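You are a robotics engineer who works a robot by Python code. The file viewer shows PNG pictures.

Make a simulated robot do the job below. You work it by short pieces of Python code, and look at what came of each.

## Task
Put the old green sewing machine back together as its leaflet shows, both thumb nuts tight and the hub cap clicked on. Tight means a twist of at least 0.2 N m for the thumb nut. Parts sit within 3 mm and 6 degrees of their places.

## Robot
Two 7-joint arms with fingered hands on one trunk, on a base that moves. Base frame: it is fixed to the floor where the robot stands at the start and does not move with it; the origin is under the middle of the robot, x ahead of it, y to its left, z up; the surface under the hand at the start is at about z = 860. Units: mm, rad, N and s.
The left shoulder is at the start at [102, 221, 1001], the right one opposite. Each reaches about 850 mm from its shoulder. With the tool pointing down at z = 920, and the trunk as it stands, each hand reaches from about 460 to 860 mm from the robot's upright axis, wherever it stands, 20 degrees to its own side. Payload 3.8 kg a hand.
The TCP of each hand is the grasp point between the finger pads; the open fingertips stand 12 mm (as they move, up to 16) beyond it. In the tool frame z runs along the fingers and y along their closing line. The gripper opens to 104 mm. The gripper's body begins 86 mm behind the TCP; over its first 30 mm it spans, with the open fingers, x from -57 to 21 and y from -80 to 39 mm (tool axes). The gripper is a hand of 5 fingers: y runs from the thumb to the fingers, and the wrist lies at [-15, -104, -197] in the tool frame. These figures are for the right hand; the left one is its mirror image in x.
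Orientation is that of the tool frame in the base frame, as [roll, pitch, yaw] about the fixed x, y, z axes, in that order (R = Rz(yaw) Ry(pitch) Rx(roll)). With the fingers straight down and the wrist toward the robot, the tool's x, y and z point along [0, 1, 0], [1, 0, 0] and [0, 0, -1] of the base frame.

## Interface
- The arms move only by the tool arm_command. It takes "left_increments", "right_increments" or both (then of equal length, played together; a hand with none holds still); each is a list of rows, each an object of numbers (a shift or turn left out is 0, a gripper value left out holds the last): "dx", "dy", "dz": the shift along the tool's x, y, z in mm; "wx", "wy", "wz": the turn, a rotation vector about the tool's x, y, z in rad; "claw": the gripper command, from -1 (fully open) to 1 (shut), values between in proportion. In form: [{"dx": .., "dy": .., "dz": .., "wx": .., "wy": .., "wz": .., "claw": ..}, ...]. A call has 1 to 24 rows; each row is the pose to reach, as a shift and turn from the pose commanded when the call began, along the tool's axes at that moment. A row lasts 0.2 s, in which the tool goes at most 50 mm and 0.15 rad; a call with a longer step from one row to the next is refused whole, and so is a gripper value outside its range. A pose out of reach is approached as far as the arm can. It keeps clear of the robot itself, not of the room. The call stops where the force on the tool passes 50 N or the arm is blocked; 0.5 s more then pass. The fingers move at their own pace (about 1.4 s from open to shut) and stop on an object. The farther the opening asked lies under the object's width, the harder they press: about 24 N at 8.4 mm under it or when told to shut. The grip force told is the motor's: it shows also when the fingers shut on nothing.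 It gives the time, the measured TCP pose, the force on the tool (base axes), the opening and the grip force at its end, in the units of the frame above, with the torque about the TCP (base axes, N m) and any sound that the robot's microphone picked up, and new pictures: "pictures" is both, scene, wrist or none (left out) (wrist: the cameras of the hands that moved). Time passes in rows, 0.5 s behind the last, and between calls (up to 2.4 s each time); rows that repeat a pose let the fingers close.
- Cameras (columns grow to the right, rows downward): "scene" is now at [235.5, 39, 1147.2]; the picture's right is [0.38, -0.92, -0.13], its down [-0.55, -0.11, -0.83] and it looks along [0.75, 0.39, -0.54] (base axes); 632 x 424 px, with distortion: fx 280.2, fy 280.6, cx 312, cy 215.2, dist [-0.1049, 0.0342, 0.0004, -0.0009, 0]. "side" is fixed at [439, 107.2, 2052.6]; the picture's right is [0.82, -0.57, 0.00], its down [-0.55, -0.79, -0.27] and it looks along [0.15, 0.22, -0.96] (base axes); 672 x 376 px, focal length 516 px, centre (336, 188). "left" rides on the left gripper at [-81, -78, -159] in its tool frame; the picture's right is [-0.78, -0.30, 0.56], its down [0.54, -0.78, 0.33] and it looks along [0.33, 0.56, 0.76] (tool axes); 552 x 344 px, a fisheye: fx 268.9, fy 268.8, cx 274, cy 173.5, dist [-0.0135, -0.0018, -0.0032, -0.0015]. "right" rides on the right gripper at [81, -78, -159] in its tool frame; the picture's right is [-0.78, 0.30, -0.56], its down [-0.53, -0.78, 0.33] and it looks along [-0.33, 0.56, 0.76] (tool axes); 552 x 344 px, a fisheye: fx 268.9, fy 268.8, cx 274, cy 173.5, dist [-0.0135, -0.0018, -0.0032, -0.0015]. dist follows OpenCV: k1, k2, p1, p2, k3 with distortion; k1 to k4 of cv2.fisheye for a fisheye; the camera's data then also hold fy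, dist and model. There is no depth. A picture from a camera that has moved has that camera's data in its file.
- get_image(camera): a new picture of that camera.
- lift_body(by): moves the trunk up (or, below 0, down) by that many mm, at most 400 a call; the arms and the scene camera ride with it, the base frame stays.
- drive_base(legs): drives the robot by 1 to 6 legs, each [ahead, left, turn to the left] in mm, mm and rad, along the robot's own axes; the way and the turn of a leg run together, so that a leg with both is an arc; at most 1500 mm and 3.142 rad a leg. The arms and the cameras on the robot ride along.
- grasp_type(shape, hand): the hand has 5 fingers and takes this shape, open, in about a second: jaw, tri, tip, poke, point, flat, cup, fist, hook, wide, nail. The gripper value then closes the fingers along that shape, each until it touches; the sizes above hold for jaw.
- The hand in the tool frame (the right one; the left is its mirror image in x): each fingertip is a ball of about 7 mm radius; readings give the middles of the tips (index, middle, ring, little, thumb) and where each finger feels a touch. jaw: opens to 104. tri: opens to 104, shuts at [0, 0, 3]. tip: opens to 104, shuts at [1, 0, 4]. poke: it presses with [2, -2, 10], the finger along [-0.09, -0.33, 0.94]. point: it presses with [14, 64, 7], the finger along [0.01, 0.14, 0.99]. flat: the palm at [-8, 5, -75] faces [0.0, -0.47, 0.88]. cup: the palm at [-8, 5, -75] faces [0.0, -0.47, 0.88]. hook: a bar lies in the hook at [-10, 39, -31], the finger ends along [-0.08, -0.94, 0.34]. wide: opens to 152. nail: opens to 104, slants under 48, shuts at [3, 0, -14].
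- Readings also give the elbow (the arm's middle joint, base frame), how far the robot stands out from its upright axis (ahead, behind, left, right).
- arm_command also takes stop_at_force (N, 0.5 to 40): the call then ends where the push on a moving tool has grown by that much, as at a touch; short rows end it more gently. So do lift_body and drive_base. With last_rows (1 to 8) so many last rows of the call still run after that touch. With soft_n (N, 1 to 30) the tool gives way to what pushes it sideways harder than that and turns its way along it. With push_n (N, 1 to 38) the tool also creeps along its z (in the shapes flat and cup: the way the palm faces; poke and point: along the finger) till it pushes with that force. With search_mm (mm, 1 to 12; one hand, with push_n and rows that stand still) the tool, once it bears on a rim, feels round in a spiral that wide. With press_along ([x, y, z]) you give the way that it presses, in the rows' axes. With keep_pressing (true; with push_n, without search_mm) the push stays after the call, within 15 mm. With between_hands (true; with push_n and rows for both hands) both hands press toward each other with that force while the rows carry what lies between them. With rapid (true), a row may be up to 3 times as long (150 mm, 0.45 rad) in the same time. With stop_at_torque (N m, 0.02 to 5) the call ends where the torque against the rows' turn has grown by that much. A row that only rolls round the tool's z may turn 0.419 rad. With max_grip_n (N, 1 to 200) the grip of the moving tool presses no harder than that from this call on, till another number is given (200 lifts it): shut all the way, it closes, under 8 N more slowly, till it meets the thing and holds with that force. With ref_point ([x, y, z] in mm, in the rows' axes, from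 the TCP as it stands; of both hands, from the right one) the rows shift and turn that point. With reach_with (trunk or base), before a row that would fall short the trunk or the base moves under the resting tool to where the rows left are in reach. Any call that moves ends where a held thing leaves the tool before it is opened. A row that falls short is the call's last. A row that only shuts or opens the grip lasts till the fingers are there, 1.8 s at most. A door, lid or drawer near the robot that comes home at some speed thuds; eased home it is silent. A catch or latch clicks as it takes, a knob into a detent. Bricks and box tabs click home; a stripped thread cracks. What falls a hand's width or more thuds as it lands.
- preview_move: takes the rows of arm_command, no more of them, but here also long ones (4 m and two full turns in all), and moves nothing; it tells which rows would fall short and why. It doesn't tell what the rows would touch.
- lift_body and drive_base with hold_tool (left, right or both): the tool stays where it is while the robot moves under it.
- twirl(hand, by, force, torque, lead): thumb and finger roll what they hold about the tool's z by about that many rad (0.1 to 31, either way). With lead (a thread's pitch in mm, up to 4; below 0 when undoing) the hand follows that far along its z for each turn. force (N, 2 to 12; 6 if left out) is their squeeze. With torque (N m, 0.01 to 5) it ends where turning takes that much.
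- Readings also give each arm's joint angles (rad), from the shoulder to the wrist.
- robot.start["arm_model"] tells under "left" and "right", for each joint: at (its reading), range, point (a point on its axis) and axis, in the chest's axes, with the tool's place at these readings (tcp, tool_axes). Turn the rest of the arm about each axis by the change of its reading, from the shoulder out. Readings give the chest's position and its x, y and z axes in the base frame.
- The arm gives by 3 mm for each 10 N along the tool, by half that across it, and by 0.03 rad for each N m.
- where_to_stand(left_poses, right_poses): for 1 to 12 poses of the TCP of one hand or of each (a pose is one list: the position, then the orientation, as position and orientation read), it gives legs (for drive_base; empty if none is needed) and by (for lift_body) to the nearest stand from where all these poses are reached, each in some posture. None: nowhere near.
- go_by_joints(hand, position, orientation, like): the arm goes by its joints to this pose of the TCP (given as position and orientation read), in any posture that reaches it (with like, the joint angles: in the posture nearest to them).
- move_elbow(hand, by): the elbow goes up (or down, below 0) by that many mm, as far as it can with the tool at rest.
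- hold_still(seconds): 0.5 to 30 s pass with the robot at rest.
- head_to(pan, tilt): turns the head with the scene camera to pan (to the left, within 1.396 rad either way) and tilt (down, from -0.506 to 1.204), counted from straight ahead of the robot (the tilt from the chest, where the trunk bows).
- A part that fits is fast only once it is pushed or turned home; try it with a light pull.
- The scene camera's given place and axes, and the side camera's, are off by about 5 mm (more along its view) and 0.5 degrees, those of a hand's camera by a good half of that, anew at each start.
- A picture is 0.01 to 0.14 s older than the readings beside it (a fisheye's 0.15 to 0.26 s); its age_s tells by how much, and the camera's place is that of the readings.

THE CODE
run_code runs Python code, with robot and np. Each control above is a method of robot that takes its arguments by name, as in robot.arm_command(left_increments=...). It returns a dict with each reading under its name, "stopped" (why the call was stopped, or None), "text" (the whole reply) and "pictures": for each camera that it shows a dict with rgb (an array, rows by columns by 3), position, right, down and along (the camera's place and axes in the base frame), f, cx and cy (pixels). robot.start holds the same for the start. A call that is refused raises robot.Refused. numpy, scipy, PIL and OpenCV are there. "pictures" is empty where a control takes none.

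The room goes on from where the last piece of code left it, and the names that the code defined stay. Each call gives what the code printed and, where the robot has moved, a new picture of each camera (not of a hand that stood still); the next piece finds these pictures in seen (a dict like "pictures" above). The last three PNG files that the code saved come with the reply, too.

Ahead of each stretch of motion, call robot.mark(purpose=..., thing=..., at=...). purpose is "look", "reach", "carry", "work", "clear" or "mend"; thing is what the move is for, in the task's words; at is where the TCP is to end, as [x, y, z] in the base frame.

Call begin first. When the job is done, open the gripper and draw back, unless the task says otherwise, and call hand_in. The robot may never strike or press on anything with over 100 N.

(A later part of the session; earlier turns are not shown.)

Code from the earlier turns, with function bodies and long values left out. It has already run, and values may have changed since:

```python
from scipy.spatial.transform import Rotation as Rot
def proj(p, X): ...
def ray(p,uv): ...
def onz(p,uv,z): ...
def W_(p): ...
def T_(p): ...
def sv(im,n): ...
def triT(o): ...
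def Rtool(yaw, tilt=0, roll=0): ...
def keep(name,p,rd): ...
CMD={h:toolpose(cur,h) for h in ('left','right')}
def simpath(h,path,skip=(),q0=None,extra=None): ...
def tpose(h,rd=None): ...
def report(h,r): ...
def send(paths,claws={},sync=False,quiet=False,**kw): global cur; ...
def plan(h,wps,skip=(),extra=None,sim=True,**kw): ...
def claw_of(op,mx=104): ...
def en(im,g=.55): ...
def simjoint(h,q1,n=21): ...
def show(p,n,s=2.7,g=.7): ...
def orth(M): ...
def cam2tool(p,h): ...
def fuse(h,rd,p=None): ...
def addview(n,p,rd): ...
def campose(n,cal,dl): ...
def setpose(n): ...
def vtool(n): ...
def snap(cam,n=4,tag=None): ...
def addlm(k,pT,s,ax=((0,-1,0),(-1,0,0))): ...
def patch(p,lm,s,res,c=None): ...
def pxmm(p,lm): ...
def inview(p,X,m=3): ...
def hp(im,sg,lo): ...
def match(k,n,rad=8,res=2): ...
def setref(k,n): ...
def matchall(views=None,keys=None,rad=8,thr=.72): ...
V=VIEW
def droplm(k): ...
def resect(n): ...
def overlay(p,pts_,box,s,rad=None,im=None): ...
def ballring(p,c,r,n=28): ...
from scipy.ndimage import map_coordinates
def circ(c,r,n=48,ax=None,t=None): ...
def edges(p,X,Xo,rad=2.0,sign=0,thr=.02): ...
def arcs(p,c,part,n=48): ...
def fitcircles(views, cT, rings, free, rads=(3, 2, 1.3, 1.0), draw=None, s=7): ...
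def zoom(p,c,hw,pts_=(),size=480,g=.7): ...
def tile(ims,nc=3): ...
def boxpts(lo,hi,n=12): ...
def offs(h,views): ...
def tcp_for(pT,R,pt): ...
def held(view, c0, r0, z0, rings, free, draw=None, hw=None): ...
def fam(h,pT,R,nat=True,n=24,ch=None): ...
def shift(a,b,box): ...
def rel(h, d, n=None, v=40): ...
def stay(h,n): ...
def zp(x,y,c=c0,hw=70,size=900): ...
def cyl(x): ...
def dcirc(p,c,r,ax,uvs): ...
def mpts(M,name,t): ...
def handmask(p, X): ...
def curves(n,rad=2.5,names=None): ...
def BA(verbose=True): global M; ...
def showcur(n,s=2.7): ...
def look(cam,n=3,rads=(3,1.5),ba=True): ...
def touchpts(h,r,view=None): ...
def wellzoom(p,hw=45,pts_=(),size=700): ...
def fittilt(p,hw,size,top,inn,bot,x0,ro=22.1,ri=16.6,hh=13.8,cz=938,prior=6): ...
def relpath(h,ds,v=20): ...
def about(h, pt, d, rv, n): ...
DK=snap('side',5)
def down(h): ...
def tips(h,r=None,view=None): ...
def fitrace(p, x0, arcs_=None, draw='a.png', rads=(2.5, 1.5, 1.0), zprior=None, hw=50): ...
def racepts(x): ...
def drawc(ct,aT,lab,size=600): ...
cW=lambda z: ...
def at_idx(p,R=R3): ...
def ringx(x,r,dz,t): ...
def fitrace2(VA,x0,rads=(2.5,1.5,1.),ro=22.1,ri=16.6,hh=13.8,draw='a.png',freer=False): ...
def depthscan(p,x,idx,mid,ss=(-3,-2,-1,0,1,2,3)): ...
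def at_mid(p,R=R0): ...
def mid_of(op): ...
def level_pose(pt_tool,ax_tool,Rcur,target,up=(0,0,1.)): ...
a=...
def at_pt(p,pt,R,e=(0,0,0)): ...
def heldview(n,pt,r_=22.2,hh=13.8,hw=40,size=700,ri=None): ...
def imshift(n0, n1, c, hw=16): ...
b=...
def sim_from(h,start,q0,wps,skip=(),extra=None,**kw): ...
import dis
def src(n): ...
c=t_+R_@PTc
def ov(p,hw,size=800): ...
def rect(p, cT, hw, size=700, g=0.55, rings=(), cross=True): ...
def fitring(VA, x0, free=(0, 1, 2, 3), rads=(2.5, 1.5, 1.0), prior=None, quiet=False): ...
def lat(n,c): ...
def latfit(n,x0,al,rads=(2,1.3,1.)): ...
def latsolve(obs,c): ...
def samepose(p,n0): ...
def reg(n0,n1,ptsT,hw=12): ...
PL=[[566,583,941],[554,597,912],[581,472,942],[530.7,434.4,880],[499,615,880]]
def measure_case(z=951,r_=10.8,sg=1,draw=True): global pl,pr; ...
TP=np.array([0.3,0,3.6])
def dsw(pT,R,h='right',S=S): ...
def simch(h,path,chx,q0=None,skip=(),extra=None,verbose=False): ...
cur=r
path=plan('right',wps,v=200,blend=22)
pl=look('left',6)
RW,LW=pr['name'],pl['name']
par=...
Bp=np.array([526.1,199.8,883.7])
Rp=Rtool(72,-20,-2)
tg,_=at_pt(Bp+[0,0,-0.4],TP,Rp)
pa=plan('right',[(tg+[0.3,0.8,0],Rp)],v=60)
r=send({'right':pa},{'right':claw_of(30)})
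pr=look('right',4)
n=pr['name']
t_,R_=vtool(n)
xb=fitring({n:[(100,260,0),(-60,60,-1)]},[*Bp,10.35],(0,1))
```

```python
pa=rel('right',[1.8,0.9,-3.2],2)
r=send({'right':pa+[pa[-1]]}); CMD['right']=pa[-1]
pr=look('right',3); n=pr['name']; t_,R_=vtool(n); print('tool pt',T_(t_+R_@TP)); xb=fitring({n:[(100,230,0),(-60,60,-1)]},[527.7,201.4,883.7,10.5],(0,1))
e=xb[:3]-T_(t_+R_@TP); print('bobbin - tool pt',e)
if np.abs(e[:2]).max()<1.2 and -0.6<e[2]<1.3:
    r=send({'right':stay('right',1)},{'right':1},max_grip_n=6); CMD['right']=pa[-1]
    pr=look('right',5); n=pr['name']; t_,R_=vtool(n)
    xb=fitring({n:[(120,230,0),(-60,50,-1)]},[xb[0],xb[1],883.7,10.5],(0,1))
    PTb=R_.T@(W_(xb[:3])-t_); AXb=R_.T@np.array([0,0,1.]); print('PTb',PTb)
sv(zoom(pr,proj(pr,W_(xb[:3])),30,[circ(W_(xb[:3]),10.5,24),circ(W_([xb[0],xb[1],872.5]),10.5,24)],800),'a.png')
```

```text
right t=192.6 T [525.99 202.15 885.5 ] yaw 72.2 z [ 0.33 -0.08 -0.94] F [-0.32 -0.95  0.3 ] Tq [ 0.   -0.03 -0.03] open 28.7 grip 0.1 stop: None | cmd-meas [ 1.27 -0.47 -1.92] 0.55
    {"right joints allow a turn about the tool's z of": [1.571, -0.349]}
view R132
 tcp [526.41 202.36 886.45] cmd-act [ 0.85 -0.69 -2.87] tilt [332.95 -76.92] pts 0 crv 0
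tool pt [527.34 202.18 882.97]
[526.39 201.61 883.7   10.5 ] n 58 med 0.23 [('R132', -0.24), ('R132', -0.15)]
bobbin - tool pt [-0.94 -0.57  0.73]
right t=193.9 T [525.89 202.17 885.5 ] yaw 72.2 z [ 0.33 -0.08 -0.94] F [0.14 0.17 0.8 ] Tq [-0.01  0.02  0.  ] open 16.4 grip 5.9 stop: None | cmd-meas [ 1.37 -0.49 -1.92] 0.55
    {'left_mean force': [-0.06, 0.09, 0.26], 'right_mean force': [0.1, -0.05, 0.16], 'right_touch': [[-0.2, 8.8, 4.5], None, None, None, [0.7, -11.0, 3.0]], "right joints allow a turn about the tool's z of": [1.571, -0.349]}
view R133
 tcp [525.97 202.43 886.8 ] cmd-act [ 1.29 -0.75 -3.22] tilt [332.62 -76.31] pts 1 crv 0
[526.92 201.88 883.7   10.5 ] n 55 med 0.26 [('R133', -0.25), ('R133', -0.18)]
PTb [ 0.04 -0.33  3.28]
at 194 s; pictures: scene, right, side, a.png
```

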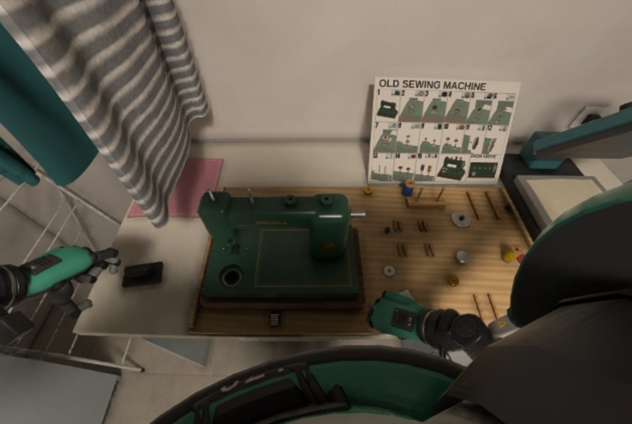

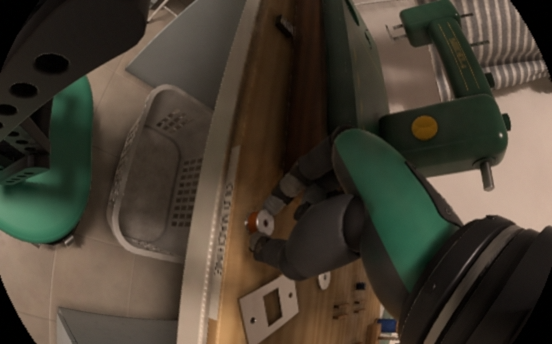

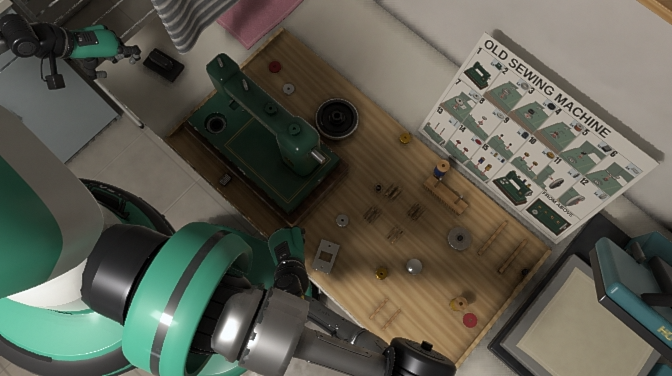

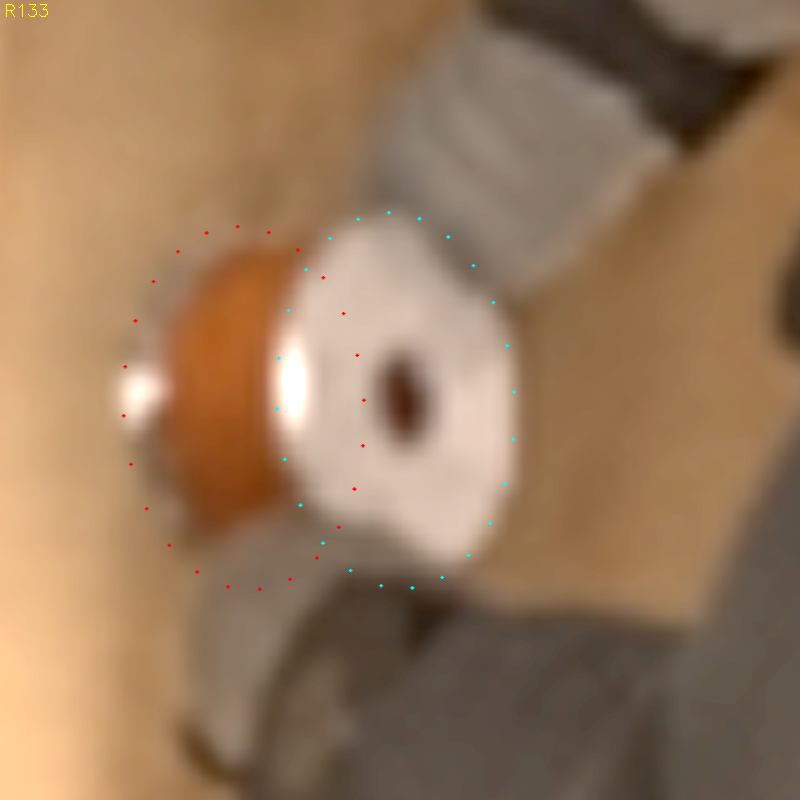

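```python
def blob(n,c,hw=3,dark=True):
    g=V[n]['rgb'].astype(float).mean(2); c=np.array(c,float)
    for _ in range(3):
        s=np.arange(-hw,hw+.01,.25); X,Y=np.meshgrid(c[0]+s,c[1]+s); I=map_coordinates(g,[Y,X],order=3); m=(X-c[0])**2+(Y-c[1])**2<=hw*hw
        I=-I if dark else I; w=np.clip(I-(np.median(I[m])*.6+.4*I[m].max()),0,None)*m; c=np.array([(w*X).sum(),(w*Y).sum()])/w.sum()
    return c
t_,R_=vtool('R133'); hp=blob('R133',proj(V['R133'],t_+R_@PTb),4); PTb=R_.T@(onz(V['R133'],hp,883.5)-t_); print(PTb); Rpick='R133'
KC=np.array([605.8,528.0,931.1])
p0=T_(CMD['right'][0])
wps=[(p0+[-1,2,28],None),([517,290,928],Rp),([524,400,963],Rp),([560,485,987],Rp),at_pt(KC+[-3,-3,45],PTb,Rp),at_pt(KC+[0,0,19],PTb,Rp)]
path=plan('right',wps,v=190,blend=22,extra=[[*(PTb-AXb*5.5),10]])
simpath('right',path[1:-1],extra=[[*(PTb-AXb*5.5),12]])
```

```text
[-0.32 -0.05  3.63]
 sim right rows 14 ik True hand (-7.4, 'bed', 28, 13) arm (74.2, 'pillar', 7, 13) jmargin 0.11 elbow [ 548.  111. 1159.] q [ 0.6   0.44 -1.38  1.9   0.06 -1.12  0.47]
 preview: every row is in reach
 sim right rows 12 ik True hand (-1.9, 'bed', 28, 11) arm (75.8, 'pillar', 7, 11) jmargin 0.11 elbow [ 550.  110. 1160.] q [ 0.6   0.45 -1.37  1.92  0.07 -1.14  0.47]
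at 194 s; pictures: scene, side
```

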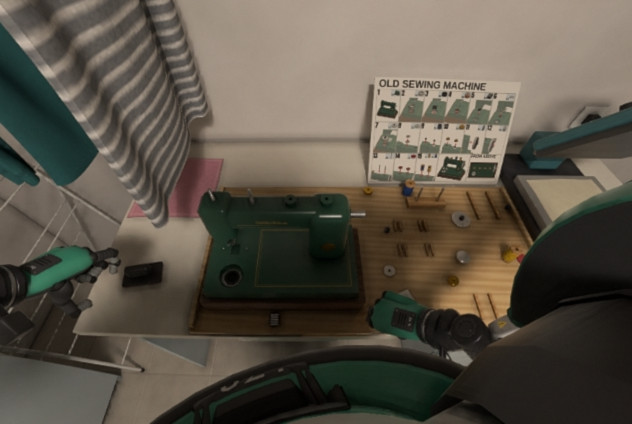

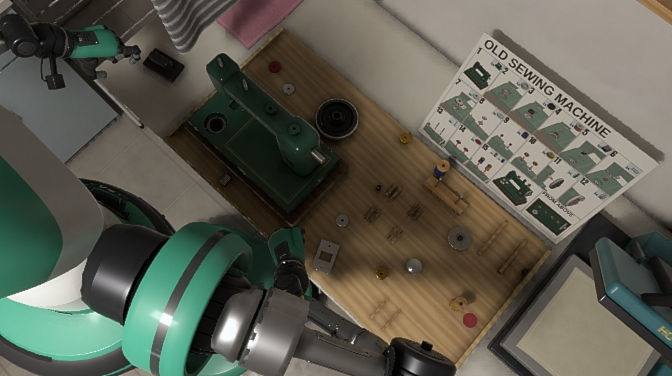

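```python
simpath('right',path,skip=('bed','table'))
robot.mark(purpose='carry',thing='bobbin',at=[float(x) for x in path[-1][0]])
r=send({'right':path+[path[-1]]}); 
if not r['stopped']: CMD['right']=path[-1]
pr=look('right',4); pl=snap('left',6); samepose(pl,LW); print(reg(LW,pl['name'],PL[1:4]))
n=pr['name']; t_,R_=vtool(n); c=t_+R_@PTb; print('bobbin top (tool)',T_(c),'shift',imshift(Rpick,n,hp,7))
a=blob(n,proj(pr,c),4); b=blob(pl['name'],proj(pl,c),3); print(a,hp,b,proj(pl,c))
print('tri',triT([(pr,a),(pl,b)]))
sv(tile([rect(V[n],KC,30,800,rings=(22.1,16.3,10.9)) for n in [pr['name'],pl['name']]],2),'a.png')
```

```text
sim right rows 14 ik True hand (12.4, 'head', 13, 13) arm (74.2, 'pillar', 7, 13) jmargin 0.11 elbow [ 548.  111. 1159.] q [ 0.6   0.44 -1.38  1.9   0.06 -1.12  0.47]
right t=197.2 T [605.7  527.57 954.8 ] yaw 72.2 z [ 0.33 -0.08 -0.94] F [-0.18  0.55 -0.1 ] Tq [ 0.02 -0.    0.01] open 16.4 grip 6.2 stop: None | cmd-meas [-1.39  0.83 -1.4 ] 0.55
    {'right_touch': [[0.6, 9.0, 4.1], None, None, None, [0.7, -11.8, 3.1]], "right joints allow a turn about the tool's z of": [1.745, -3.665]}
view R134
Traceback (most recent call last):
  File "code180", line 5, in <module>
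    pr=look('right',4); pl=snap('left',6); samepose(pl,LW); print(reg(LW,pl['name'],PL[1:4]))
  File "code49", line 9, in look
    p=snap(cam,n); matchall([p['name']],rad=3,thr=.7)
                   ~~~~~~~~^^^^^^^^^^^^^^^^^^^^^^^^^^
  File "code27", line 67, in matchall
    m=match(k,n,rad); OBS.pop((k,n),None)
  File "code27", line 51, in match
    A=hp(patch(pr,lm,s+rad,res,rc),7*res,ex_ if bb>ba else 0); B=hp(patch(p,lm,s+rad,res),7*res,ex_ if ba>bb else 0)
TypeError: 'numpy.ndarray' object is not callable
at 197 s; pictures: scene, right, side
```

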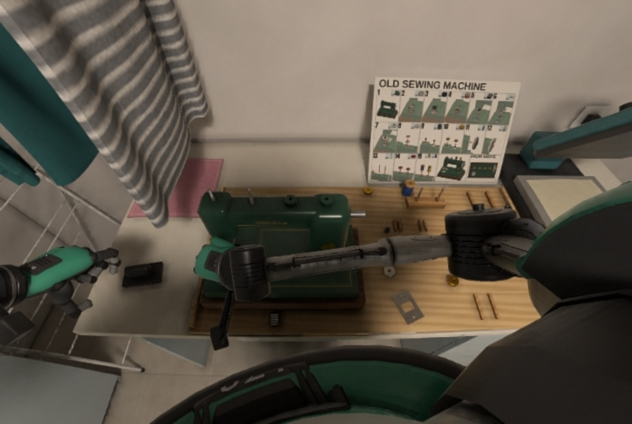

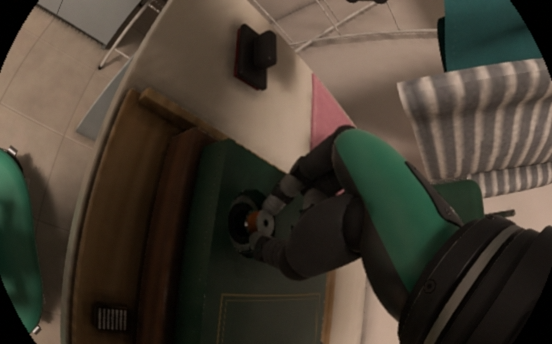

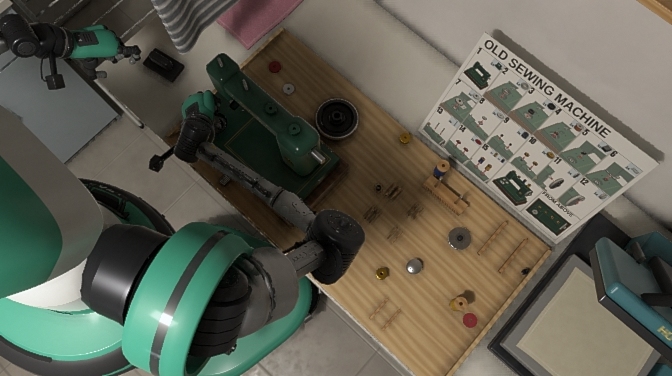

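```python
import linecache, ast, types, builtins
hpix=hp.copy()
L27=''.join(linecache.getlines('code27')); tr=ast.parse(L27)
for nd in tr.body:
    if isinstance(nd,ast.FunctionDef) and nd.name=='hp': exec(ast.get_source_segment(L27,nd),globals()); print(ast.get_source_segment(L27,nd))
def gl_used():
    out=set()
    def rec(co):
        for i in dis.get_instructions(co):
            if i.opname=='LOAD_GLOBAL': out.add(i.argval)
        for k in co.co_consts:
            if isinstance(k,types.CodeType): rec(k)
    for k,f in list(globals().items()):
        if isinstance(f,types.FunctionType) and f.__code__.co_filename.startswith('code'): rec(f.__code__)
    return sorted(x for x in out if not hasattr(builtins,x))
print([(x,type(globals().get(x)).__name__[:4]) for x in gl_used() if not callable(globals().get(x))])
print([x for x in gl_used() if callable(globals().get(x))])
```

```text
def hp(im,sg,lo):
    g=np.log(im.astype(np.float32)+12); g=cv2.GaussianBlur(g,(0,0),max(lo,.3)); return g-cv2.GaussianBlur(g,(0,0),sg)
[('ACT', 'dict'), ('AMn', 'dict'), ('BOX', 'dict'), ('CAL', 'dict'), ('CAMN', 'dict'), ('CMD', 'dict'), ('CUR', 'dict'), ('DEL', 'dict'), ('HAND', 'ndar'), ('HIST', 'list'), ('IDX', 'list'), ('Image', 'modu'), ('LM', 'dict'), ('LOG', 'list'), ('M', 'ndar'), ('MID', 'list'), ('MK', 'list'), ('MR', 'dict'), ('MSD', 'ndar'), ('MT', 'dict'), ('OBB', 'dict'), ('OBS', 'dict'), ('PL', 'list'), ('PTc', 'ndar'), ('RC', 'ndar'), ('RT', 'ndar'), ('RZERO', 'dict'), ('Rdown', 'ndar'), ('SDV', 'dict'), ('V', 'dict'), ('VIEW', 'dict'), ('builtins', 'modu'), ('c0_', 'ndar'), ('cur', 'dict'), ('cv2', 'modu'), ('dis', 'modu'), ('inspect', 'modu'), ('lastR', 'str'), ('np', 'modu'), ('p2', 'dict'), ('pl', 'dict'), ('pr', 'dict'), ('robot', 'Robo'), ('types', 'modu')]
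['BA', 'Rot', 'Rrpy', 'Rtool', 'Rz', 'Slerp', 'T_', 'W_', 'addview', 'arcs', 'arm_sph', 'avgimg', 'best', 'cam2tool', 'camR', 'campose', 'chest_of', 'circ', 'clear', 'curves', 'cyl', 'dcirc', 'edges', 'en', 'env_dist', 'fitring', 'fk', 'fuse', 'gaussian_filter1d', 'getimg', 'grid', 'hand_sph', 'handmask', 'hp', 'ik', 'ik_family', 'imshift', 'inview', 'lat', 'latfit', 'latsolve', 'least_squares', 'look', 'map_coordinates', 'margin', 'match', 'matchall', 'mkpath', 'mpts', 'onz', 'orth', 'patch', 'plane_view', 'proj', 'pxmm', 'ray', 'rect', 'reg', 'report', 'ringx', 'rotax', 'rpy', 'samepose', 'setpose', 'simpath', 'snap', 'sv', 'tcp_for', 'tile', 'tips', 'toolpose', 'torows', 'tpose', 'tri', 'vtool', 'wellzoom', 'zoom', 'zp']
at 197 s; pictures: none, as the robot has not moved
```

```python
def measure_bob(draw=True):
    global pr,pl
    pr=look('right',4); pl=snap('left',6); samepose(pl,LW); print(reg(LW,pl['name'],PL[1:4]))
    n=pr['name']; t_,R_=vtool(n); c=t_+R_@PTb; print('bobbin top (tool)',T_(c),'axis',T_(R_@AXb)*1000,'shift',imshift(Rpick,n,hpix,7))
    a=blob(n,proj(pr,c),4); b=blob(pl['name'],proj(pl,c),2.5); print(a-hpix,b-proj(pl,c))
    z=T_(c)[2]; xa=T_(onz(pr,a,z)); xb=T_(onz(pl,b,z)); print('R',xa,'L',xb,'lateral',latsolve([(n,xa),(pl['name'],xb)],xa))
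    if draw: sv(tile([rect(V[n],KC,30,800,rings=(22.1,16.3,10.9)) for n in [pr['name'],pl['name']]],2),'a.png')
measure_bob()
print('case in LW',fitring({LW:[(0,360,1)]},[*KC,10.9],(0,1,3)),'in RW',fitring({RW:[(0,360,1)]},[*KC,10.9],(0,1,3)))
print('case now',fitring({pr['name']:[(100,280,1)]},[*KC,10.95],(0,1)))
print('race now',fitring({pr['name']:[(80,120,1),(240,290,1)]},[605.3,528.3,931.2,16.45],(1,3)), fitring({RW:[(80,120,1),(240,290,1)]},[605.3,528.3,931.2,16.45],(1,3)))
```

```text
view R135
 tcp [605.81 528.27 955.1 ] cmd-act [-1.5   0.13 -1.7 ] tilt [331.29 -78.17] pts 3 crv 45
view L136
[(0.977, array([ 0.67, -0.66])), (0.871, array([ 0.74, -0.78])), (0.916, array([ 0.35, -0.78]))]
bobbin top (tool) [607.28 527.85 951.79] axis [   1.43    2.04 1000.  ] shift (0.9494959733380489, array([ 0.16, -0.27]))
[ 0.24 -0.25] [ 0.44 -2.3 ]
R [607.56 528.12 951.79] L [608.82 524.43 951.79] lateral [605.39 527.56]
[605.99 527.91 931.1   10.91] n 88 med 0.13 [('L128', 0.0)]
[606.04 527.88 931.1   11.  ] n 90 med 0.24 [('R127', 0.02)]
case in LW [605.99 527.91 931.1   10.91] in RW [606.04 527.88 931.1   11.  ]
[606.02 528.11 931.1   10.95] n 39 med 0.26 [('R135', 0.08)]
case now [606.02 528.11 931.1   10.95]
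[605.3  528.09 931.2   16.55] n 23 med 0.14 [('R135', -0.01), ('R135', -0.02)]
[605.3  528.3  931.2   16.46] n 23 med 0.13 [('R127', -0.03), ('R127', 0.02)]
race now [605.3  528.09 931.2   16.55] [605.3  528.3  931.2   16.46]
at 197 s; pictures: a.png
```

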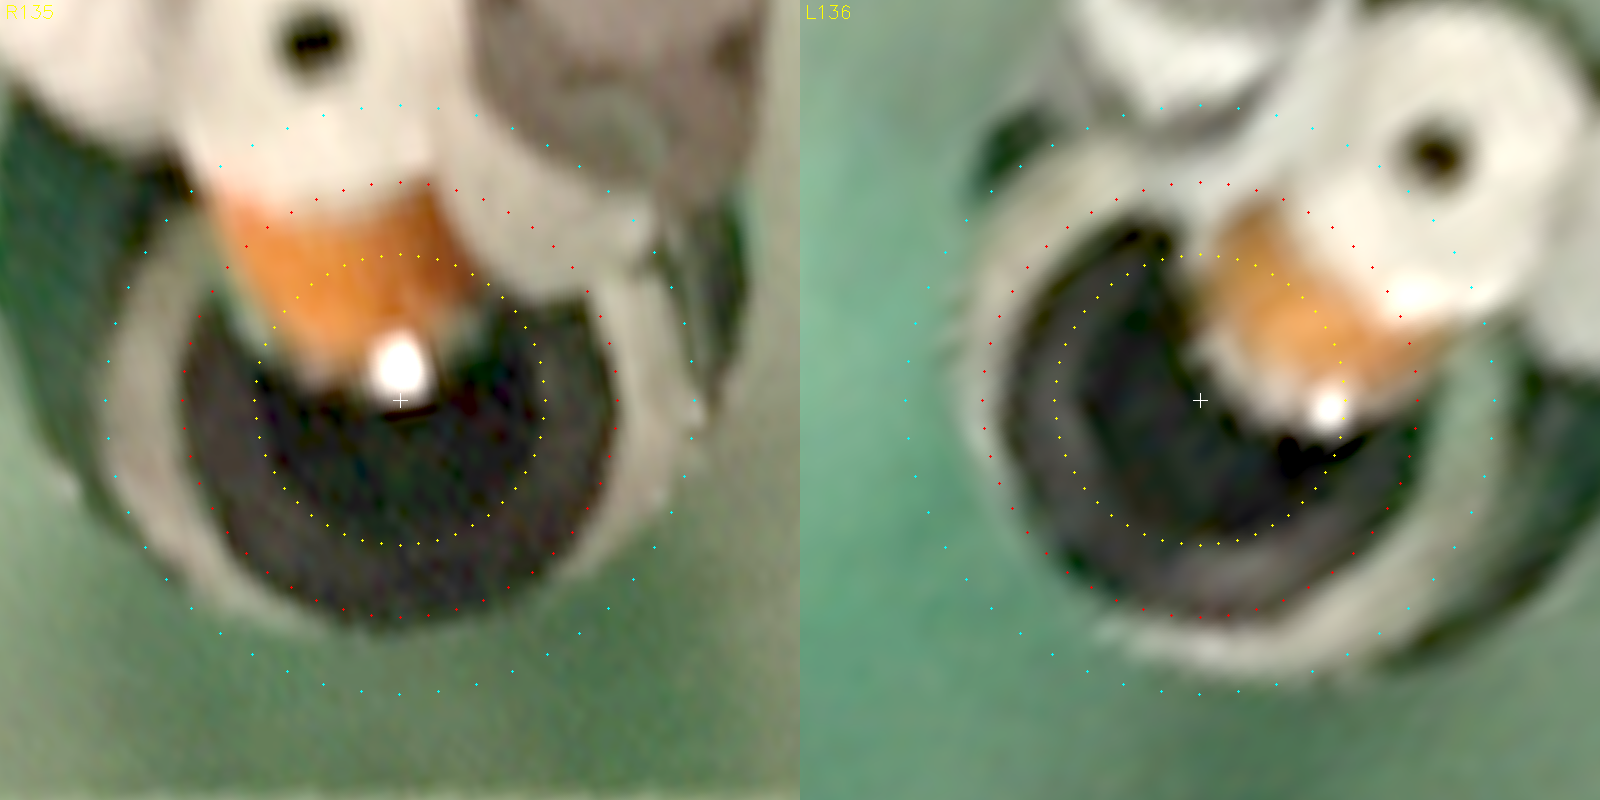

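```python
def realign(p,n0,ptsT,hw=12):
    samepose(p,n0); A=[];B=[]
    for x in ptsT:
        c=proj(V[n0],W_(x))
        try: cc,s=imshift(n0,p['name'],c,hw)
        except Exception: continue
        if cc>.85: A.append(ray(p,c+s)); B.append(ray(p,c))
    A=np.array([a/np.linalg.norm(a) for a in A]); B=np.array([b/np.linalg.norm(b) for b in B])
    w=np.cross(A,B).mean(0); Q=Rot.from_rotvec(w).as_matrix()
    for k in ('right','down','along'): p[k]=Q@np.array(p[k])
    return w*1000
print(ray(pl,[100,100]))
print(realign(pl,LW,PL[0:4]))
n=pl['name']
k1=fitring({n:[(90,270,1)]},[605.9,527.9,931.1,10.95],(0,1))
k2=fitring({n:[(30,80,1),(200,290,1)]},[605.3,528.3,931.2,16.45],(0,1)); k2r=fitring({LW:[(30,80,1),(200,290,1)]},[605.3,528.3,931.2,16.45],(0,1))
t_,R_=vtool(pr['name']); c=t_+R_@PTb
a=blob(pr['name'],proj(pr,c),4); b=blob(n,proj(pl,c)+[0,-1.5],2.5); xa=T_(onz(pr,a,951.8)); xb=T_(onz(pl,b,951.8)); print(xa,xb,latsolve([(pr['name'],xa),(n,xb)],xa))
for z in (951.8,952.5,953,953.5): print(z,T_(onz(pr,a,z)),T_(onz(pl,b,z)))
```

```text
[ 0.86  0.48 -0.15]
[3.19 0.23 1.71]
[605.95 527.55 931.1   10.95] n 43 med 0.15 [('L136', 0.02)]
[606.1  527.51 931.2   16.45] n 35 med 0.26 [('L136', 0.32), ('L136', 0.23)]
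[605.08 528.43 931.2   16.45] n 36 med 0.10 [('L128', 0.08), ('L128', 0.04)]
[607.55 528.11 951.8 ] [608.89 525.74 951.8 ] [606.57 527.86]
951.8 [607.55 528.11 951.8 ] [608.89 525.74 951.8 ]
952.5 [606.71 527.9  952.5 ] [608.37 526.22 952.5 ]
953 [606.1  527.74 953.  ] [608.   526.56 953.  ]
953.5 [605.5  527.59 953.5 ] [607.63 526.9  953.5 ]
at 197 s; pictures: none, as the robot has not moved
```

```python
def measure_bob(z0):
    global pr,pl
    pr=look('right',4); pl=snap('left',6); print(realign(pl,LW,PL[0:4]))
    n=pr['name']; m=pl['name']; t_,R_=vtool(n); c=t_+R_@PTb; print('bobbin top (tool)',T_(c),'shift',imshift(Rpick,n,hpix,7))
    a=blob(n,proj(pr,c),4); b=blob(m,proj(pl,c)+[0,-1.5],2.5); z=T_(c)[2]+.7
    xa=T_(onz(pr,a,z)); xb=T_(onz(pl,b,z)); cc=latsolve([(n,xa),(m,xb)],xa)
    ra=fitring({n:[(90,130,1),(245,290,1)]},[605.3,528.3,931.2,16.45],(0,1),quiet=True,prior={0:.1}); rb=fitring({m:[(40,80,1),(200,250,1)]},[605.1,528.4,931.2,16.45],(0,1),quiet=True)
    rc=latsolve([(n,ra),(m,rb)],ra); print('bobbin',cc,'race',rc,'case',rc+DK,'err',cc-rc-DK)
    print(tips('right',view=n)[[0,4]])
    sv(tile([rect(V[k],KC,30,800,rings=(22.1,16.3,10.9)) for k in [n,m]],2),'a.png')
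    return cc-rc-DK
ra=fitring({RW:[(90,130,1),(245,290,1)]},[605.3,528.3,931.2,16.45],(0,1),prior={0:.1}); rb=fitring({LW:[(40,80,1),(200,250,1)]},[605.1,528.4,931.2,16.45],(0,1))
DK=latsolve([(RW,[606.04,527.88]),(LW,[605.99,527.91])],ra)-latsolve([(RW,ra),(LW,rb)],ra); print('DK',DK)
pa=relpath('right',[[-0.8,0.0,-8.8]],v=16)
r=send({'right':pa},stop_at_force=3)
if not r['stopped']: CMD['right']=pa[-1]
e=measure_bob(943)
```

```text
[605.29 528.31 931.2   16.45] n 23 med 0.09 [('R127', -0.0), ('R127', 0.03)]
[605.08 528.38 931.2   16.45] n 23 med 0.09 [('L128', 0.08), ('L128', 0.07)]
DK [ 0.84 -0.41]
right t=198.3 T [603.44 527.57 945.  ] yaw 72.2 z [ 0.33 -0.08 -0.94] F [ 0.34  0.13 -0.4 ] Tq [-0.01  0.03 -0.02] open 17.0 grip 6.0 stop: None | cmd-meas [ 0.07  0.83 -0.4 ] 0.55
    {'right_touch': [[0.0, 9.2, 3.5], None, None, None, [1.2, -10.4, 2.9]], "right joints allow a turn about the tool's z of": [1.745, -3.665]}
view R137
 tcp [605.4  528.21 945.56] cmd-act [-1.89  0.2  -0.96] tilt [331.46 -78.01] pts 3 crv 38
view L138
[3.2  0.2  1.52]
bobbin top (tool) [606.88 527.78 942.26] shift (0.9581005291095238, array([-0.  , -0.24]))
bobbin [605.74 527.69] race [605.77 528.37] case [606.6  527.96] err [-0.86 -0.27]
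[[610.4  541.42 941.97]
 [600.36 512.06 942.57]]
at 198 s; pictures: scene, right, side, a.png
```

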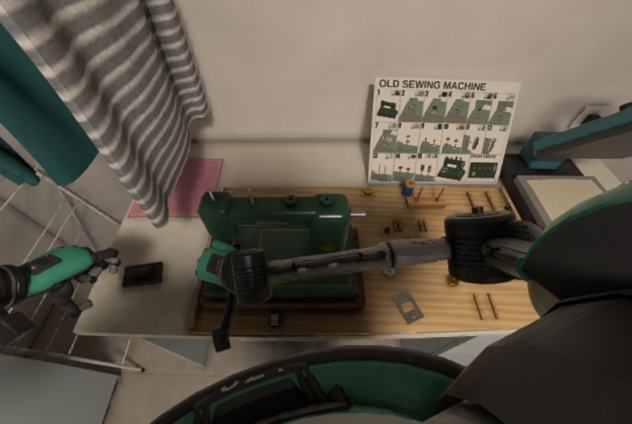

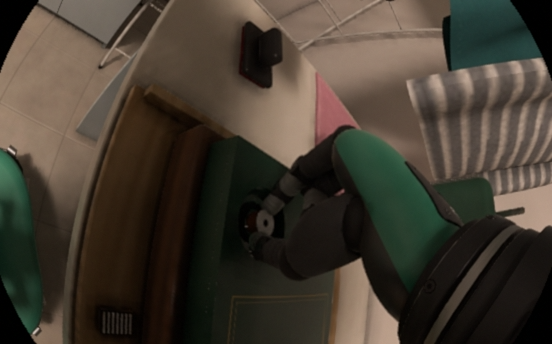

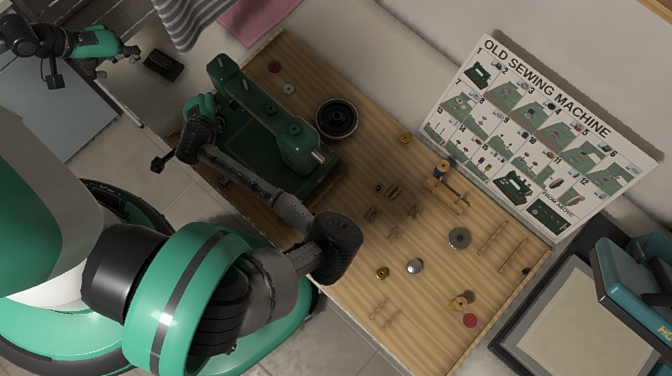

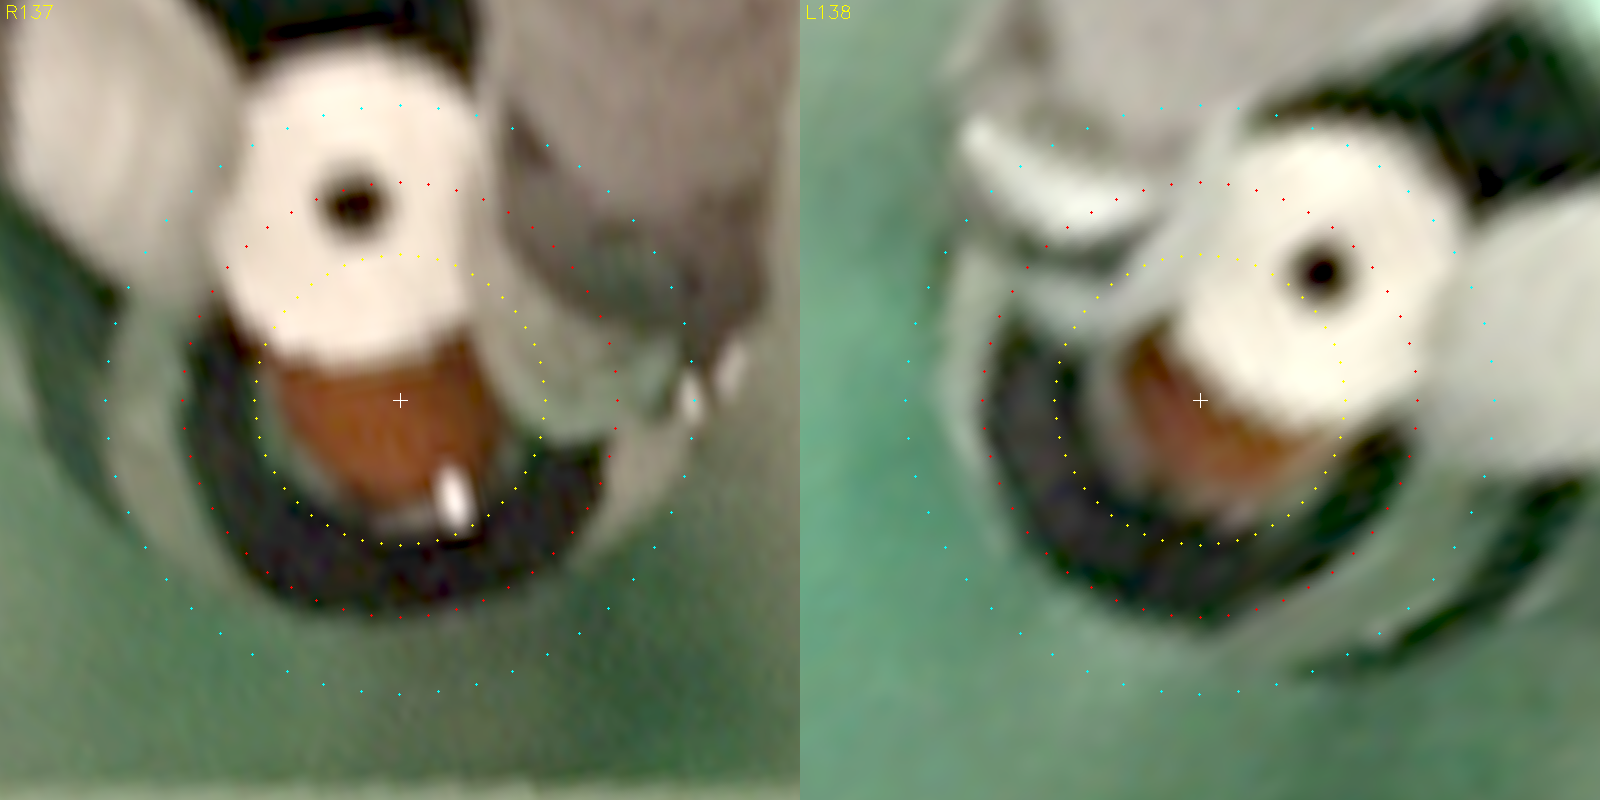

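```python
pa=relpath('right',[[0.4,0.25,-0.5],[0.4,0.25,-4.2]],v=6)
r=send({'right':pa},stop_at_force=2.5)
if not r['stopped']: CMD['right']=pa[-1]
e=measure_bob(939)
```

```text
right t=199.9 T [605.3  528.07 942.9 ] yaw 72.2 z [ 0.33 -0.08 -0.94] F [0.22 0.05 0.9 ] Tq [-0.01 -0.01  0.02] open 17.1 grip 5.9 stop: stopped in row 5 (right hand): the force on the tool changed by as much as was asked; the commanded pose now lies on the row's line, as far along as the tool got | cmd-meas [-1.39  0.58 -2.5 ] 0.55
    {'right_touch': [[0.2, 9.4, 4.2], None, None, None, [1.0, -12.1, 4.4]], "right joints allow a turn about the tool's z of": [1.745, -3.665], 'stopped in row 5 (right hand)': "the force on the tool changed by as much as was asked; the commanded pose now lies on the row's line, as far along as the tool got"}
view R139
 tcp [603.9  529.05 943.42] cmd-act [ 1.4  -0.97 -0.52] tilt [332.99 -77.67] pts 2 crv 34
view L140
[ 3.03 -0.09  1.54]
bobbin top (tool) [605.38 528.62 940.12] shift (0.9408652992065798, array([ 0.29, -0.02]))
bobbin [604.11 528.39] race [605.43 528.42] case [606.27 528.  ] err [-2.16  0.39]
[[608.9  542.26 939.84]
 [598.86 512.9  940.41]]
at 200 s; pictures: scene, side, a.png
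```

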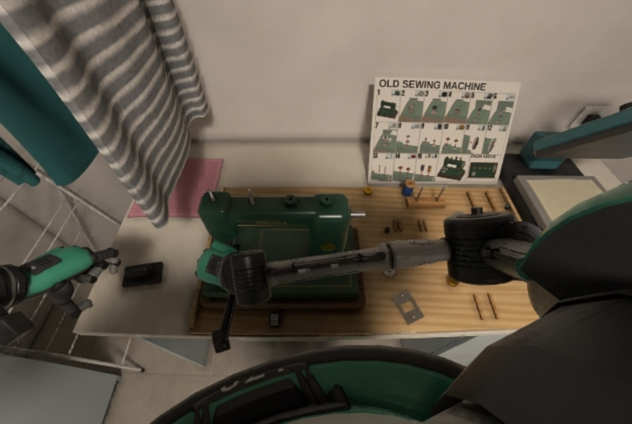

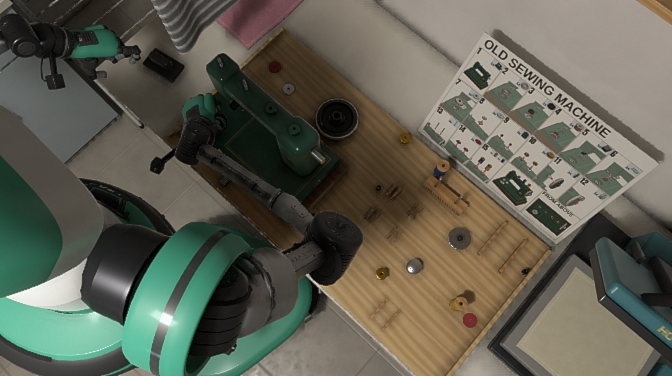

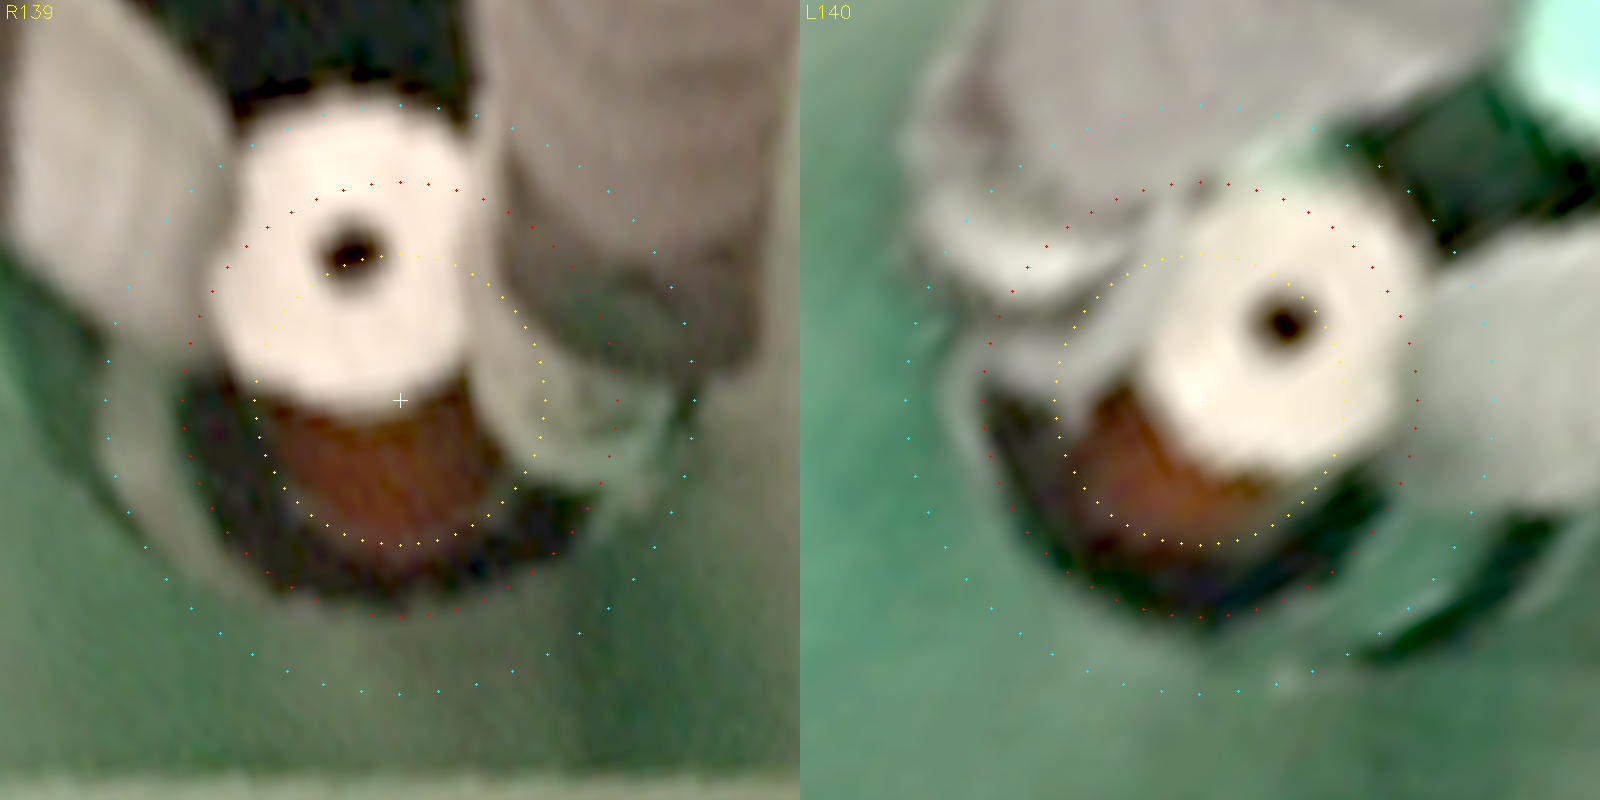

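```python
CMD['right']=(pa[-1][0]*[1,1,0]+[0,0,943.0],pa[-1][1])
pa=relpath('right',[[0.5,-0.1,0.6],[2.0,-0.5,0.4]],v=6)
r=send({'right':pa}); CMD['right']=pa[-1]
e=measure_bob(939)
```

```text
right t=200.7 T [607.86 528.52 945.2 ] yaw 72.2 z [ 0.33 -0.08 -0.94] F [-0.35  0.28  0.  ] Tq [-0.03  0.02  0.01] open 17.1 grip 6.4 stop: None | cmd-meas [-1.95 -0.36 -1.8 ] 0.55
    {'right_touch': [[0.7, 8.8, 3.3], None, None, None, [1.8, -11.6, 2.9]], "right joints allow a turn about the tool's z of": [1.745, -3.665]}
view R141
 tcp [606.62 528.96 943.81] cmd-act [-0.71 -0.81 -0.41] tilt [332.32 -77.89] pts 2 crv 38
view L142
[3.19 0.08 1.57]
bobbin top (tool) [608.1  528.53 940.51] shift (0.9450512865676897, array([-0.45, -0.19]))
bobbin [606.25 528.35] race [606.05 528.1 ] case [606.89 527.69] err [-0.65  0.66]
[[611.61 542.18 940.23]
 [601.48 512.44 940.17]]
at 201 s; pictures: scene, side, a.png
```

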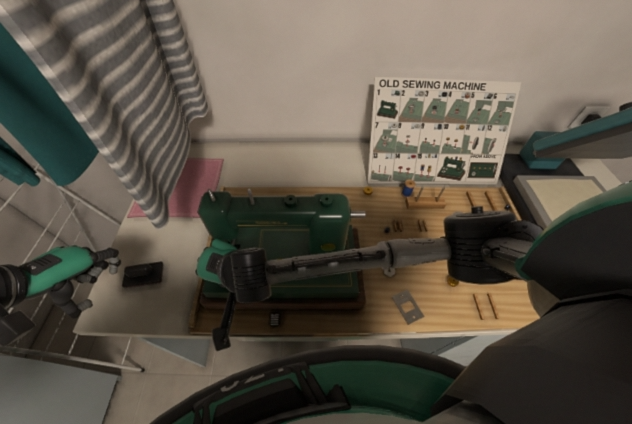

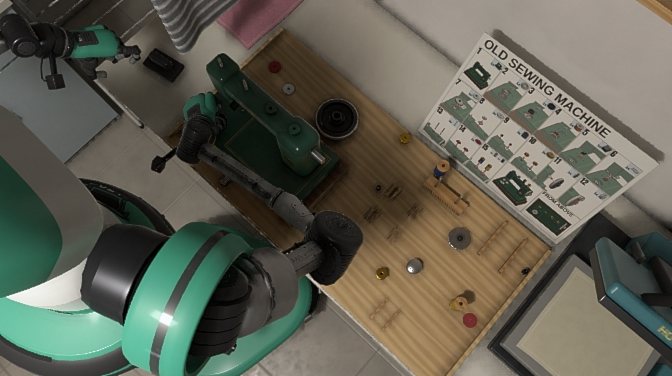

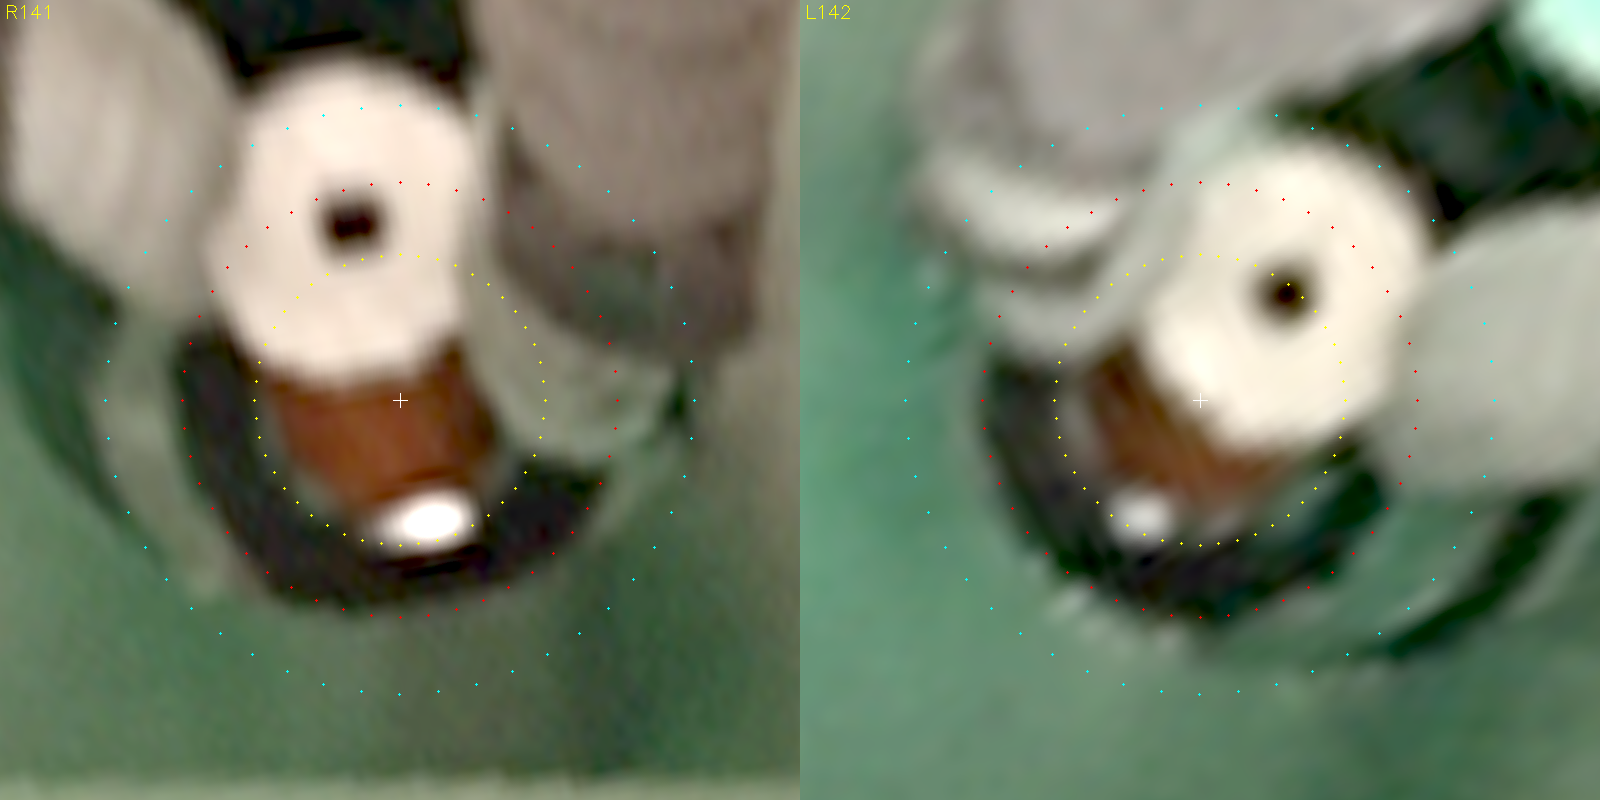

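```python
pa=relpath('right',[[0.3,-0.3,-0.3],[0.4,-0.35,-2.2]],v=5)
r=send({'right':pa},stop_at_force=2.5)
if not r['stopped']: CMD['right']=pa[-1]
e=measure_bob(939)
```

```text
right t=202.0 T [608.38 527.17 943.1 ] yaw 72.2 z [ 0.33 -0.08 -0.94] F [-0.69  0.57  0.4 ] Tq [-0.03  0.01  0.02] open 17.1 grip 5.4 stop: stopped in row 4 (right hand): the force on the tool changed by as much as was asked; the commanded pose now lies on the row's line, as far along as the tool got | cmd-meas [-2.06  0.64 -1.9 ] 0.55
    {'right_touch': [[0.7, 8.9, 3.8], None, None, None, [2.5, -12.1, 4.1]], "right joints allow a turn about the tool's z of": [1.745, -3.665], 'stopped in row 4 (right hand)': "the force on the tool changed by as much as was asked; the commanded pose now lies on the row's line, as far along as the tool got"}
view R143
 tcp [607.26 528.2  943.49] cmd-act [ 1.11 -1.03 -0.39] tilt [331.96 -78.18] pts 2 crv 36
view L144
[3.18 0.12 1.56]
bobbin top (tool) [608.74 527.77 940.19] shift (0.952155246499511, array([-0.27, -0.31]))
bobbin [606.94 527.69] race [606.16 528.5 ] case [607.   528.09] err [-0.06 -0.4 ]
[[612.25 541.42 939.9 ]
 [601.77 512.08 940.87]]
at 202 s; pictures: scene, side, a.png
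```

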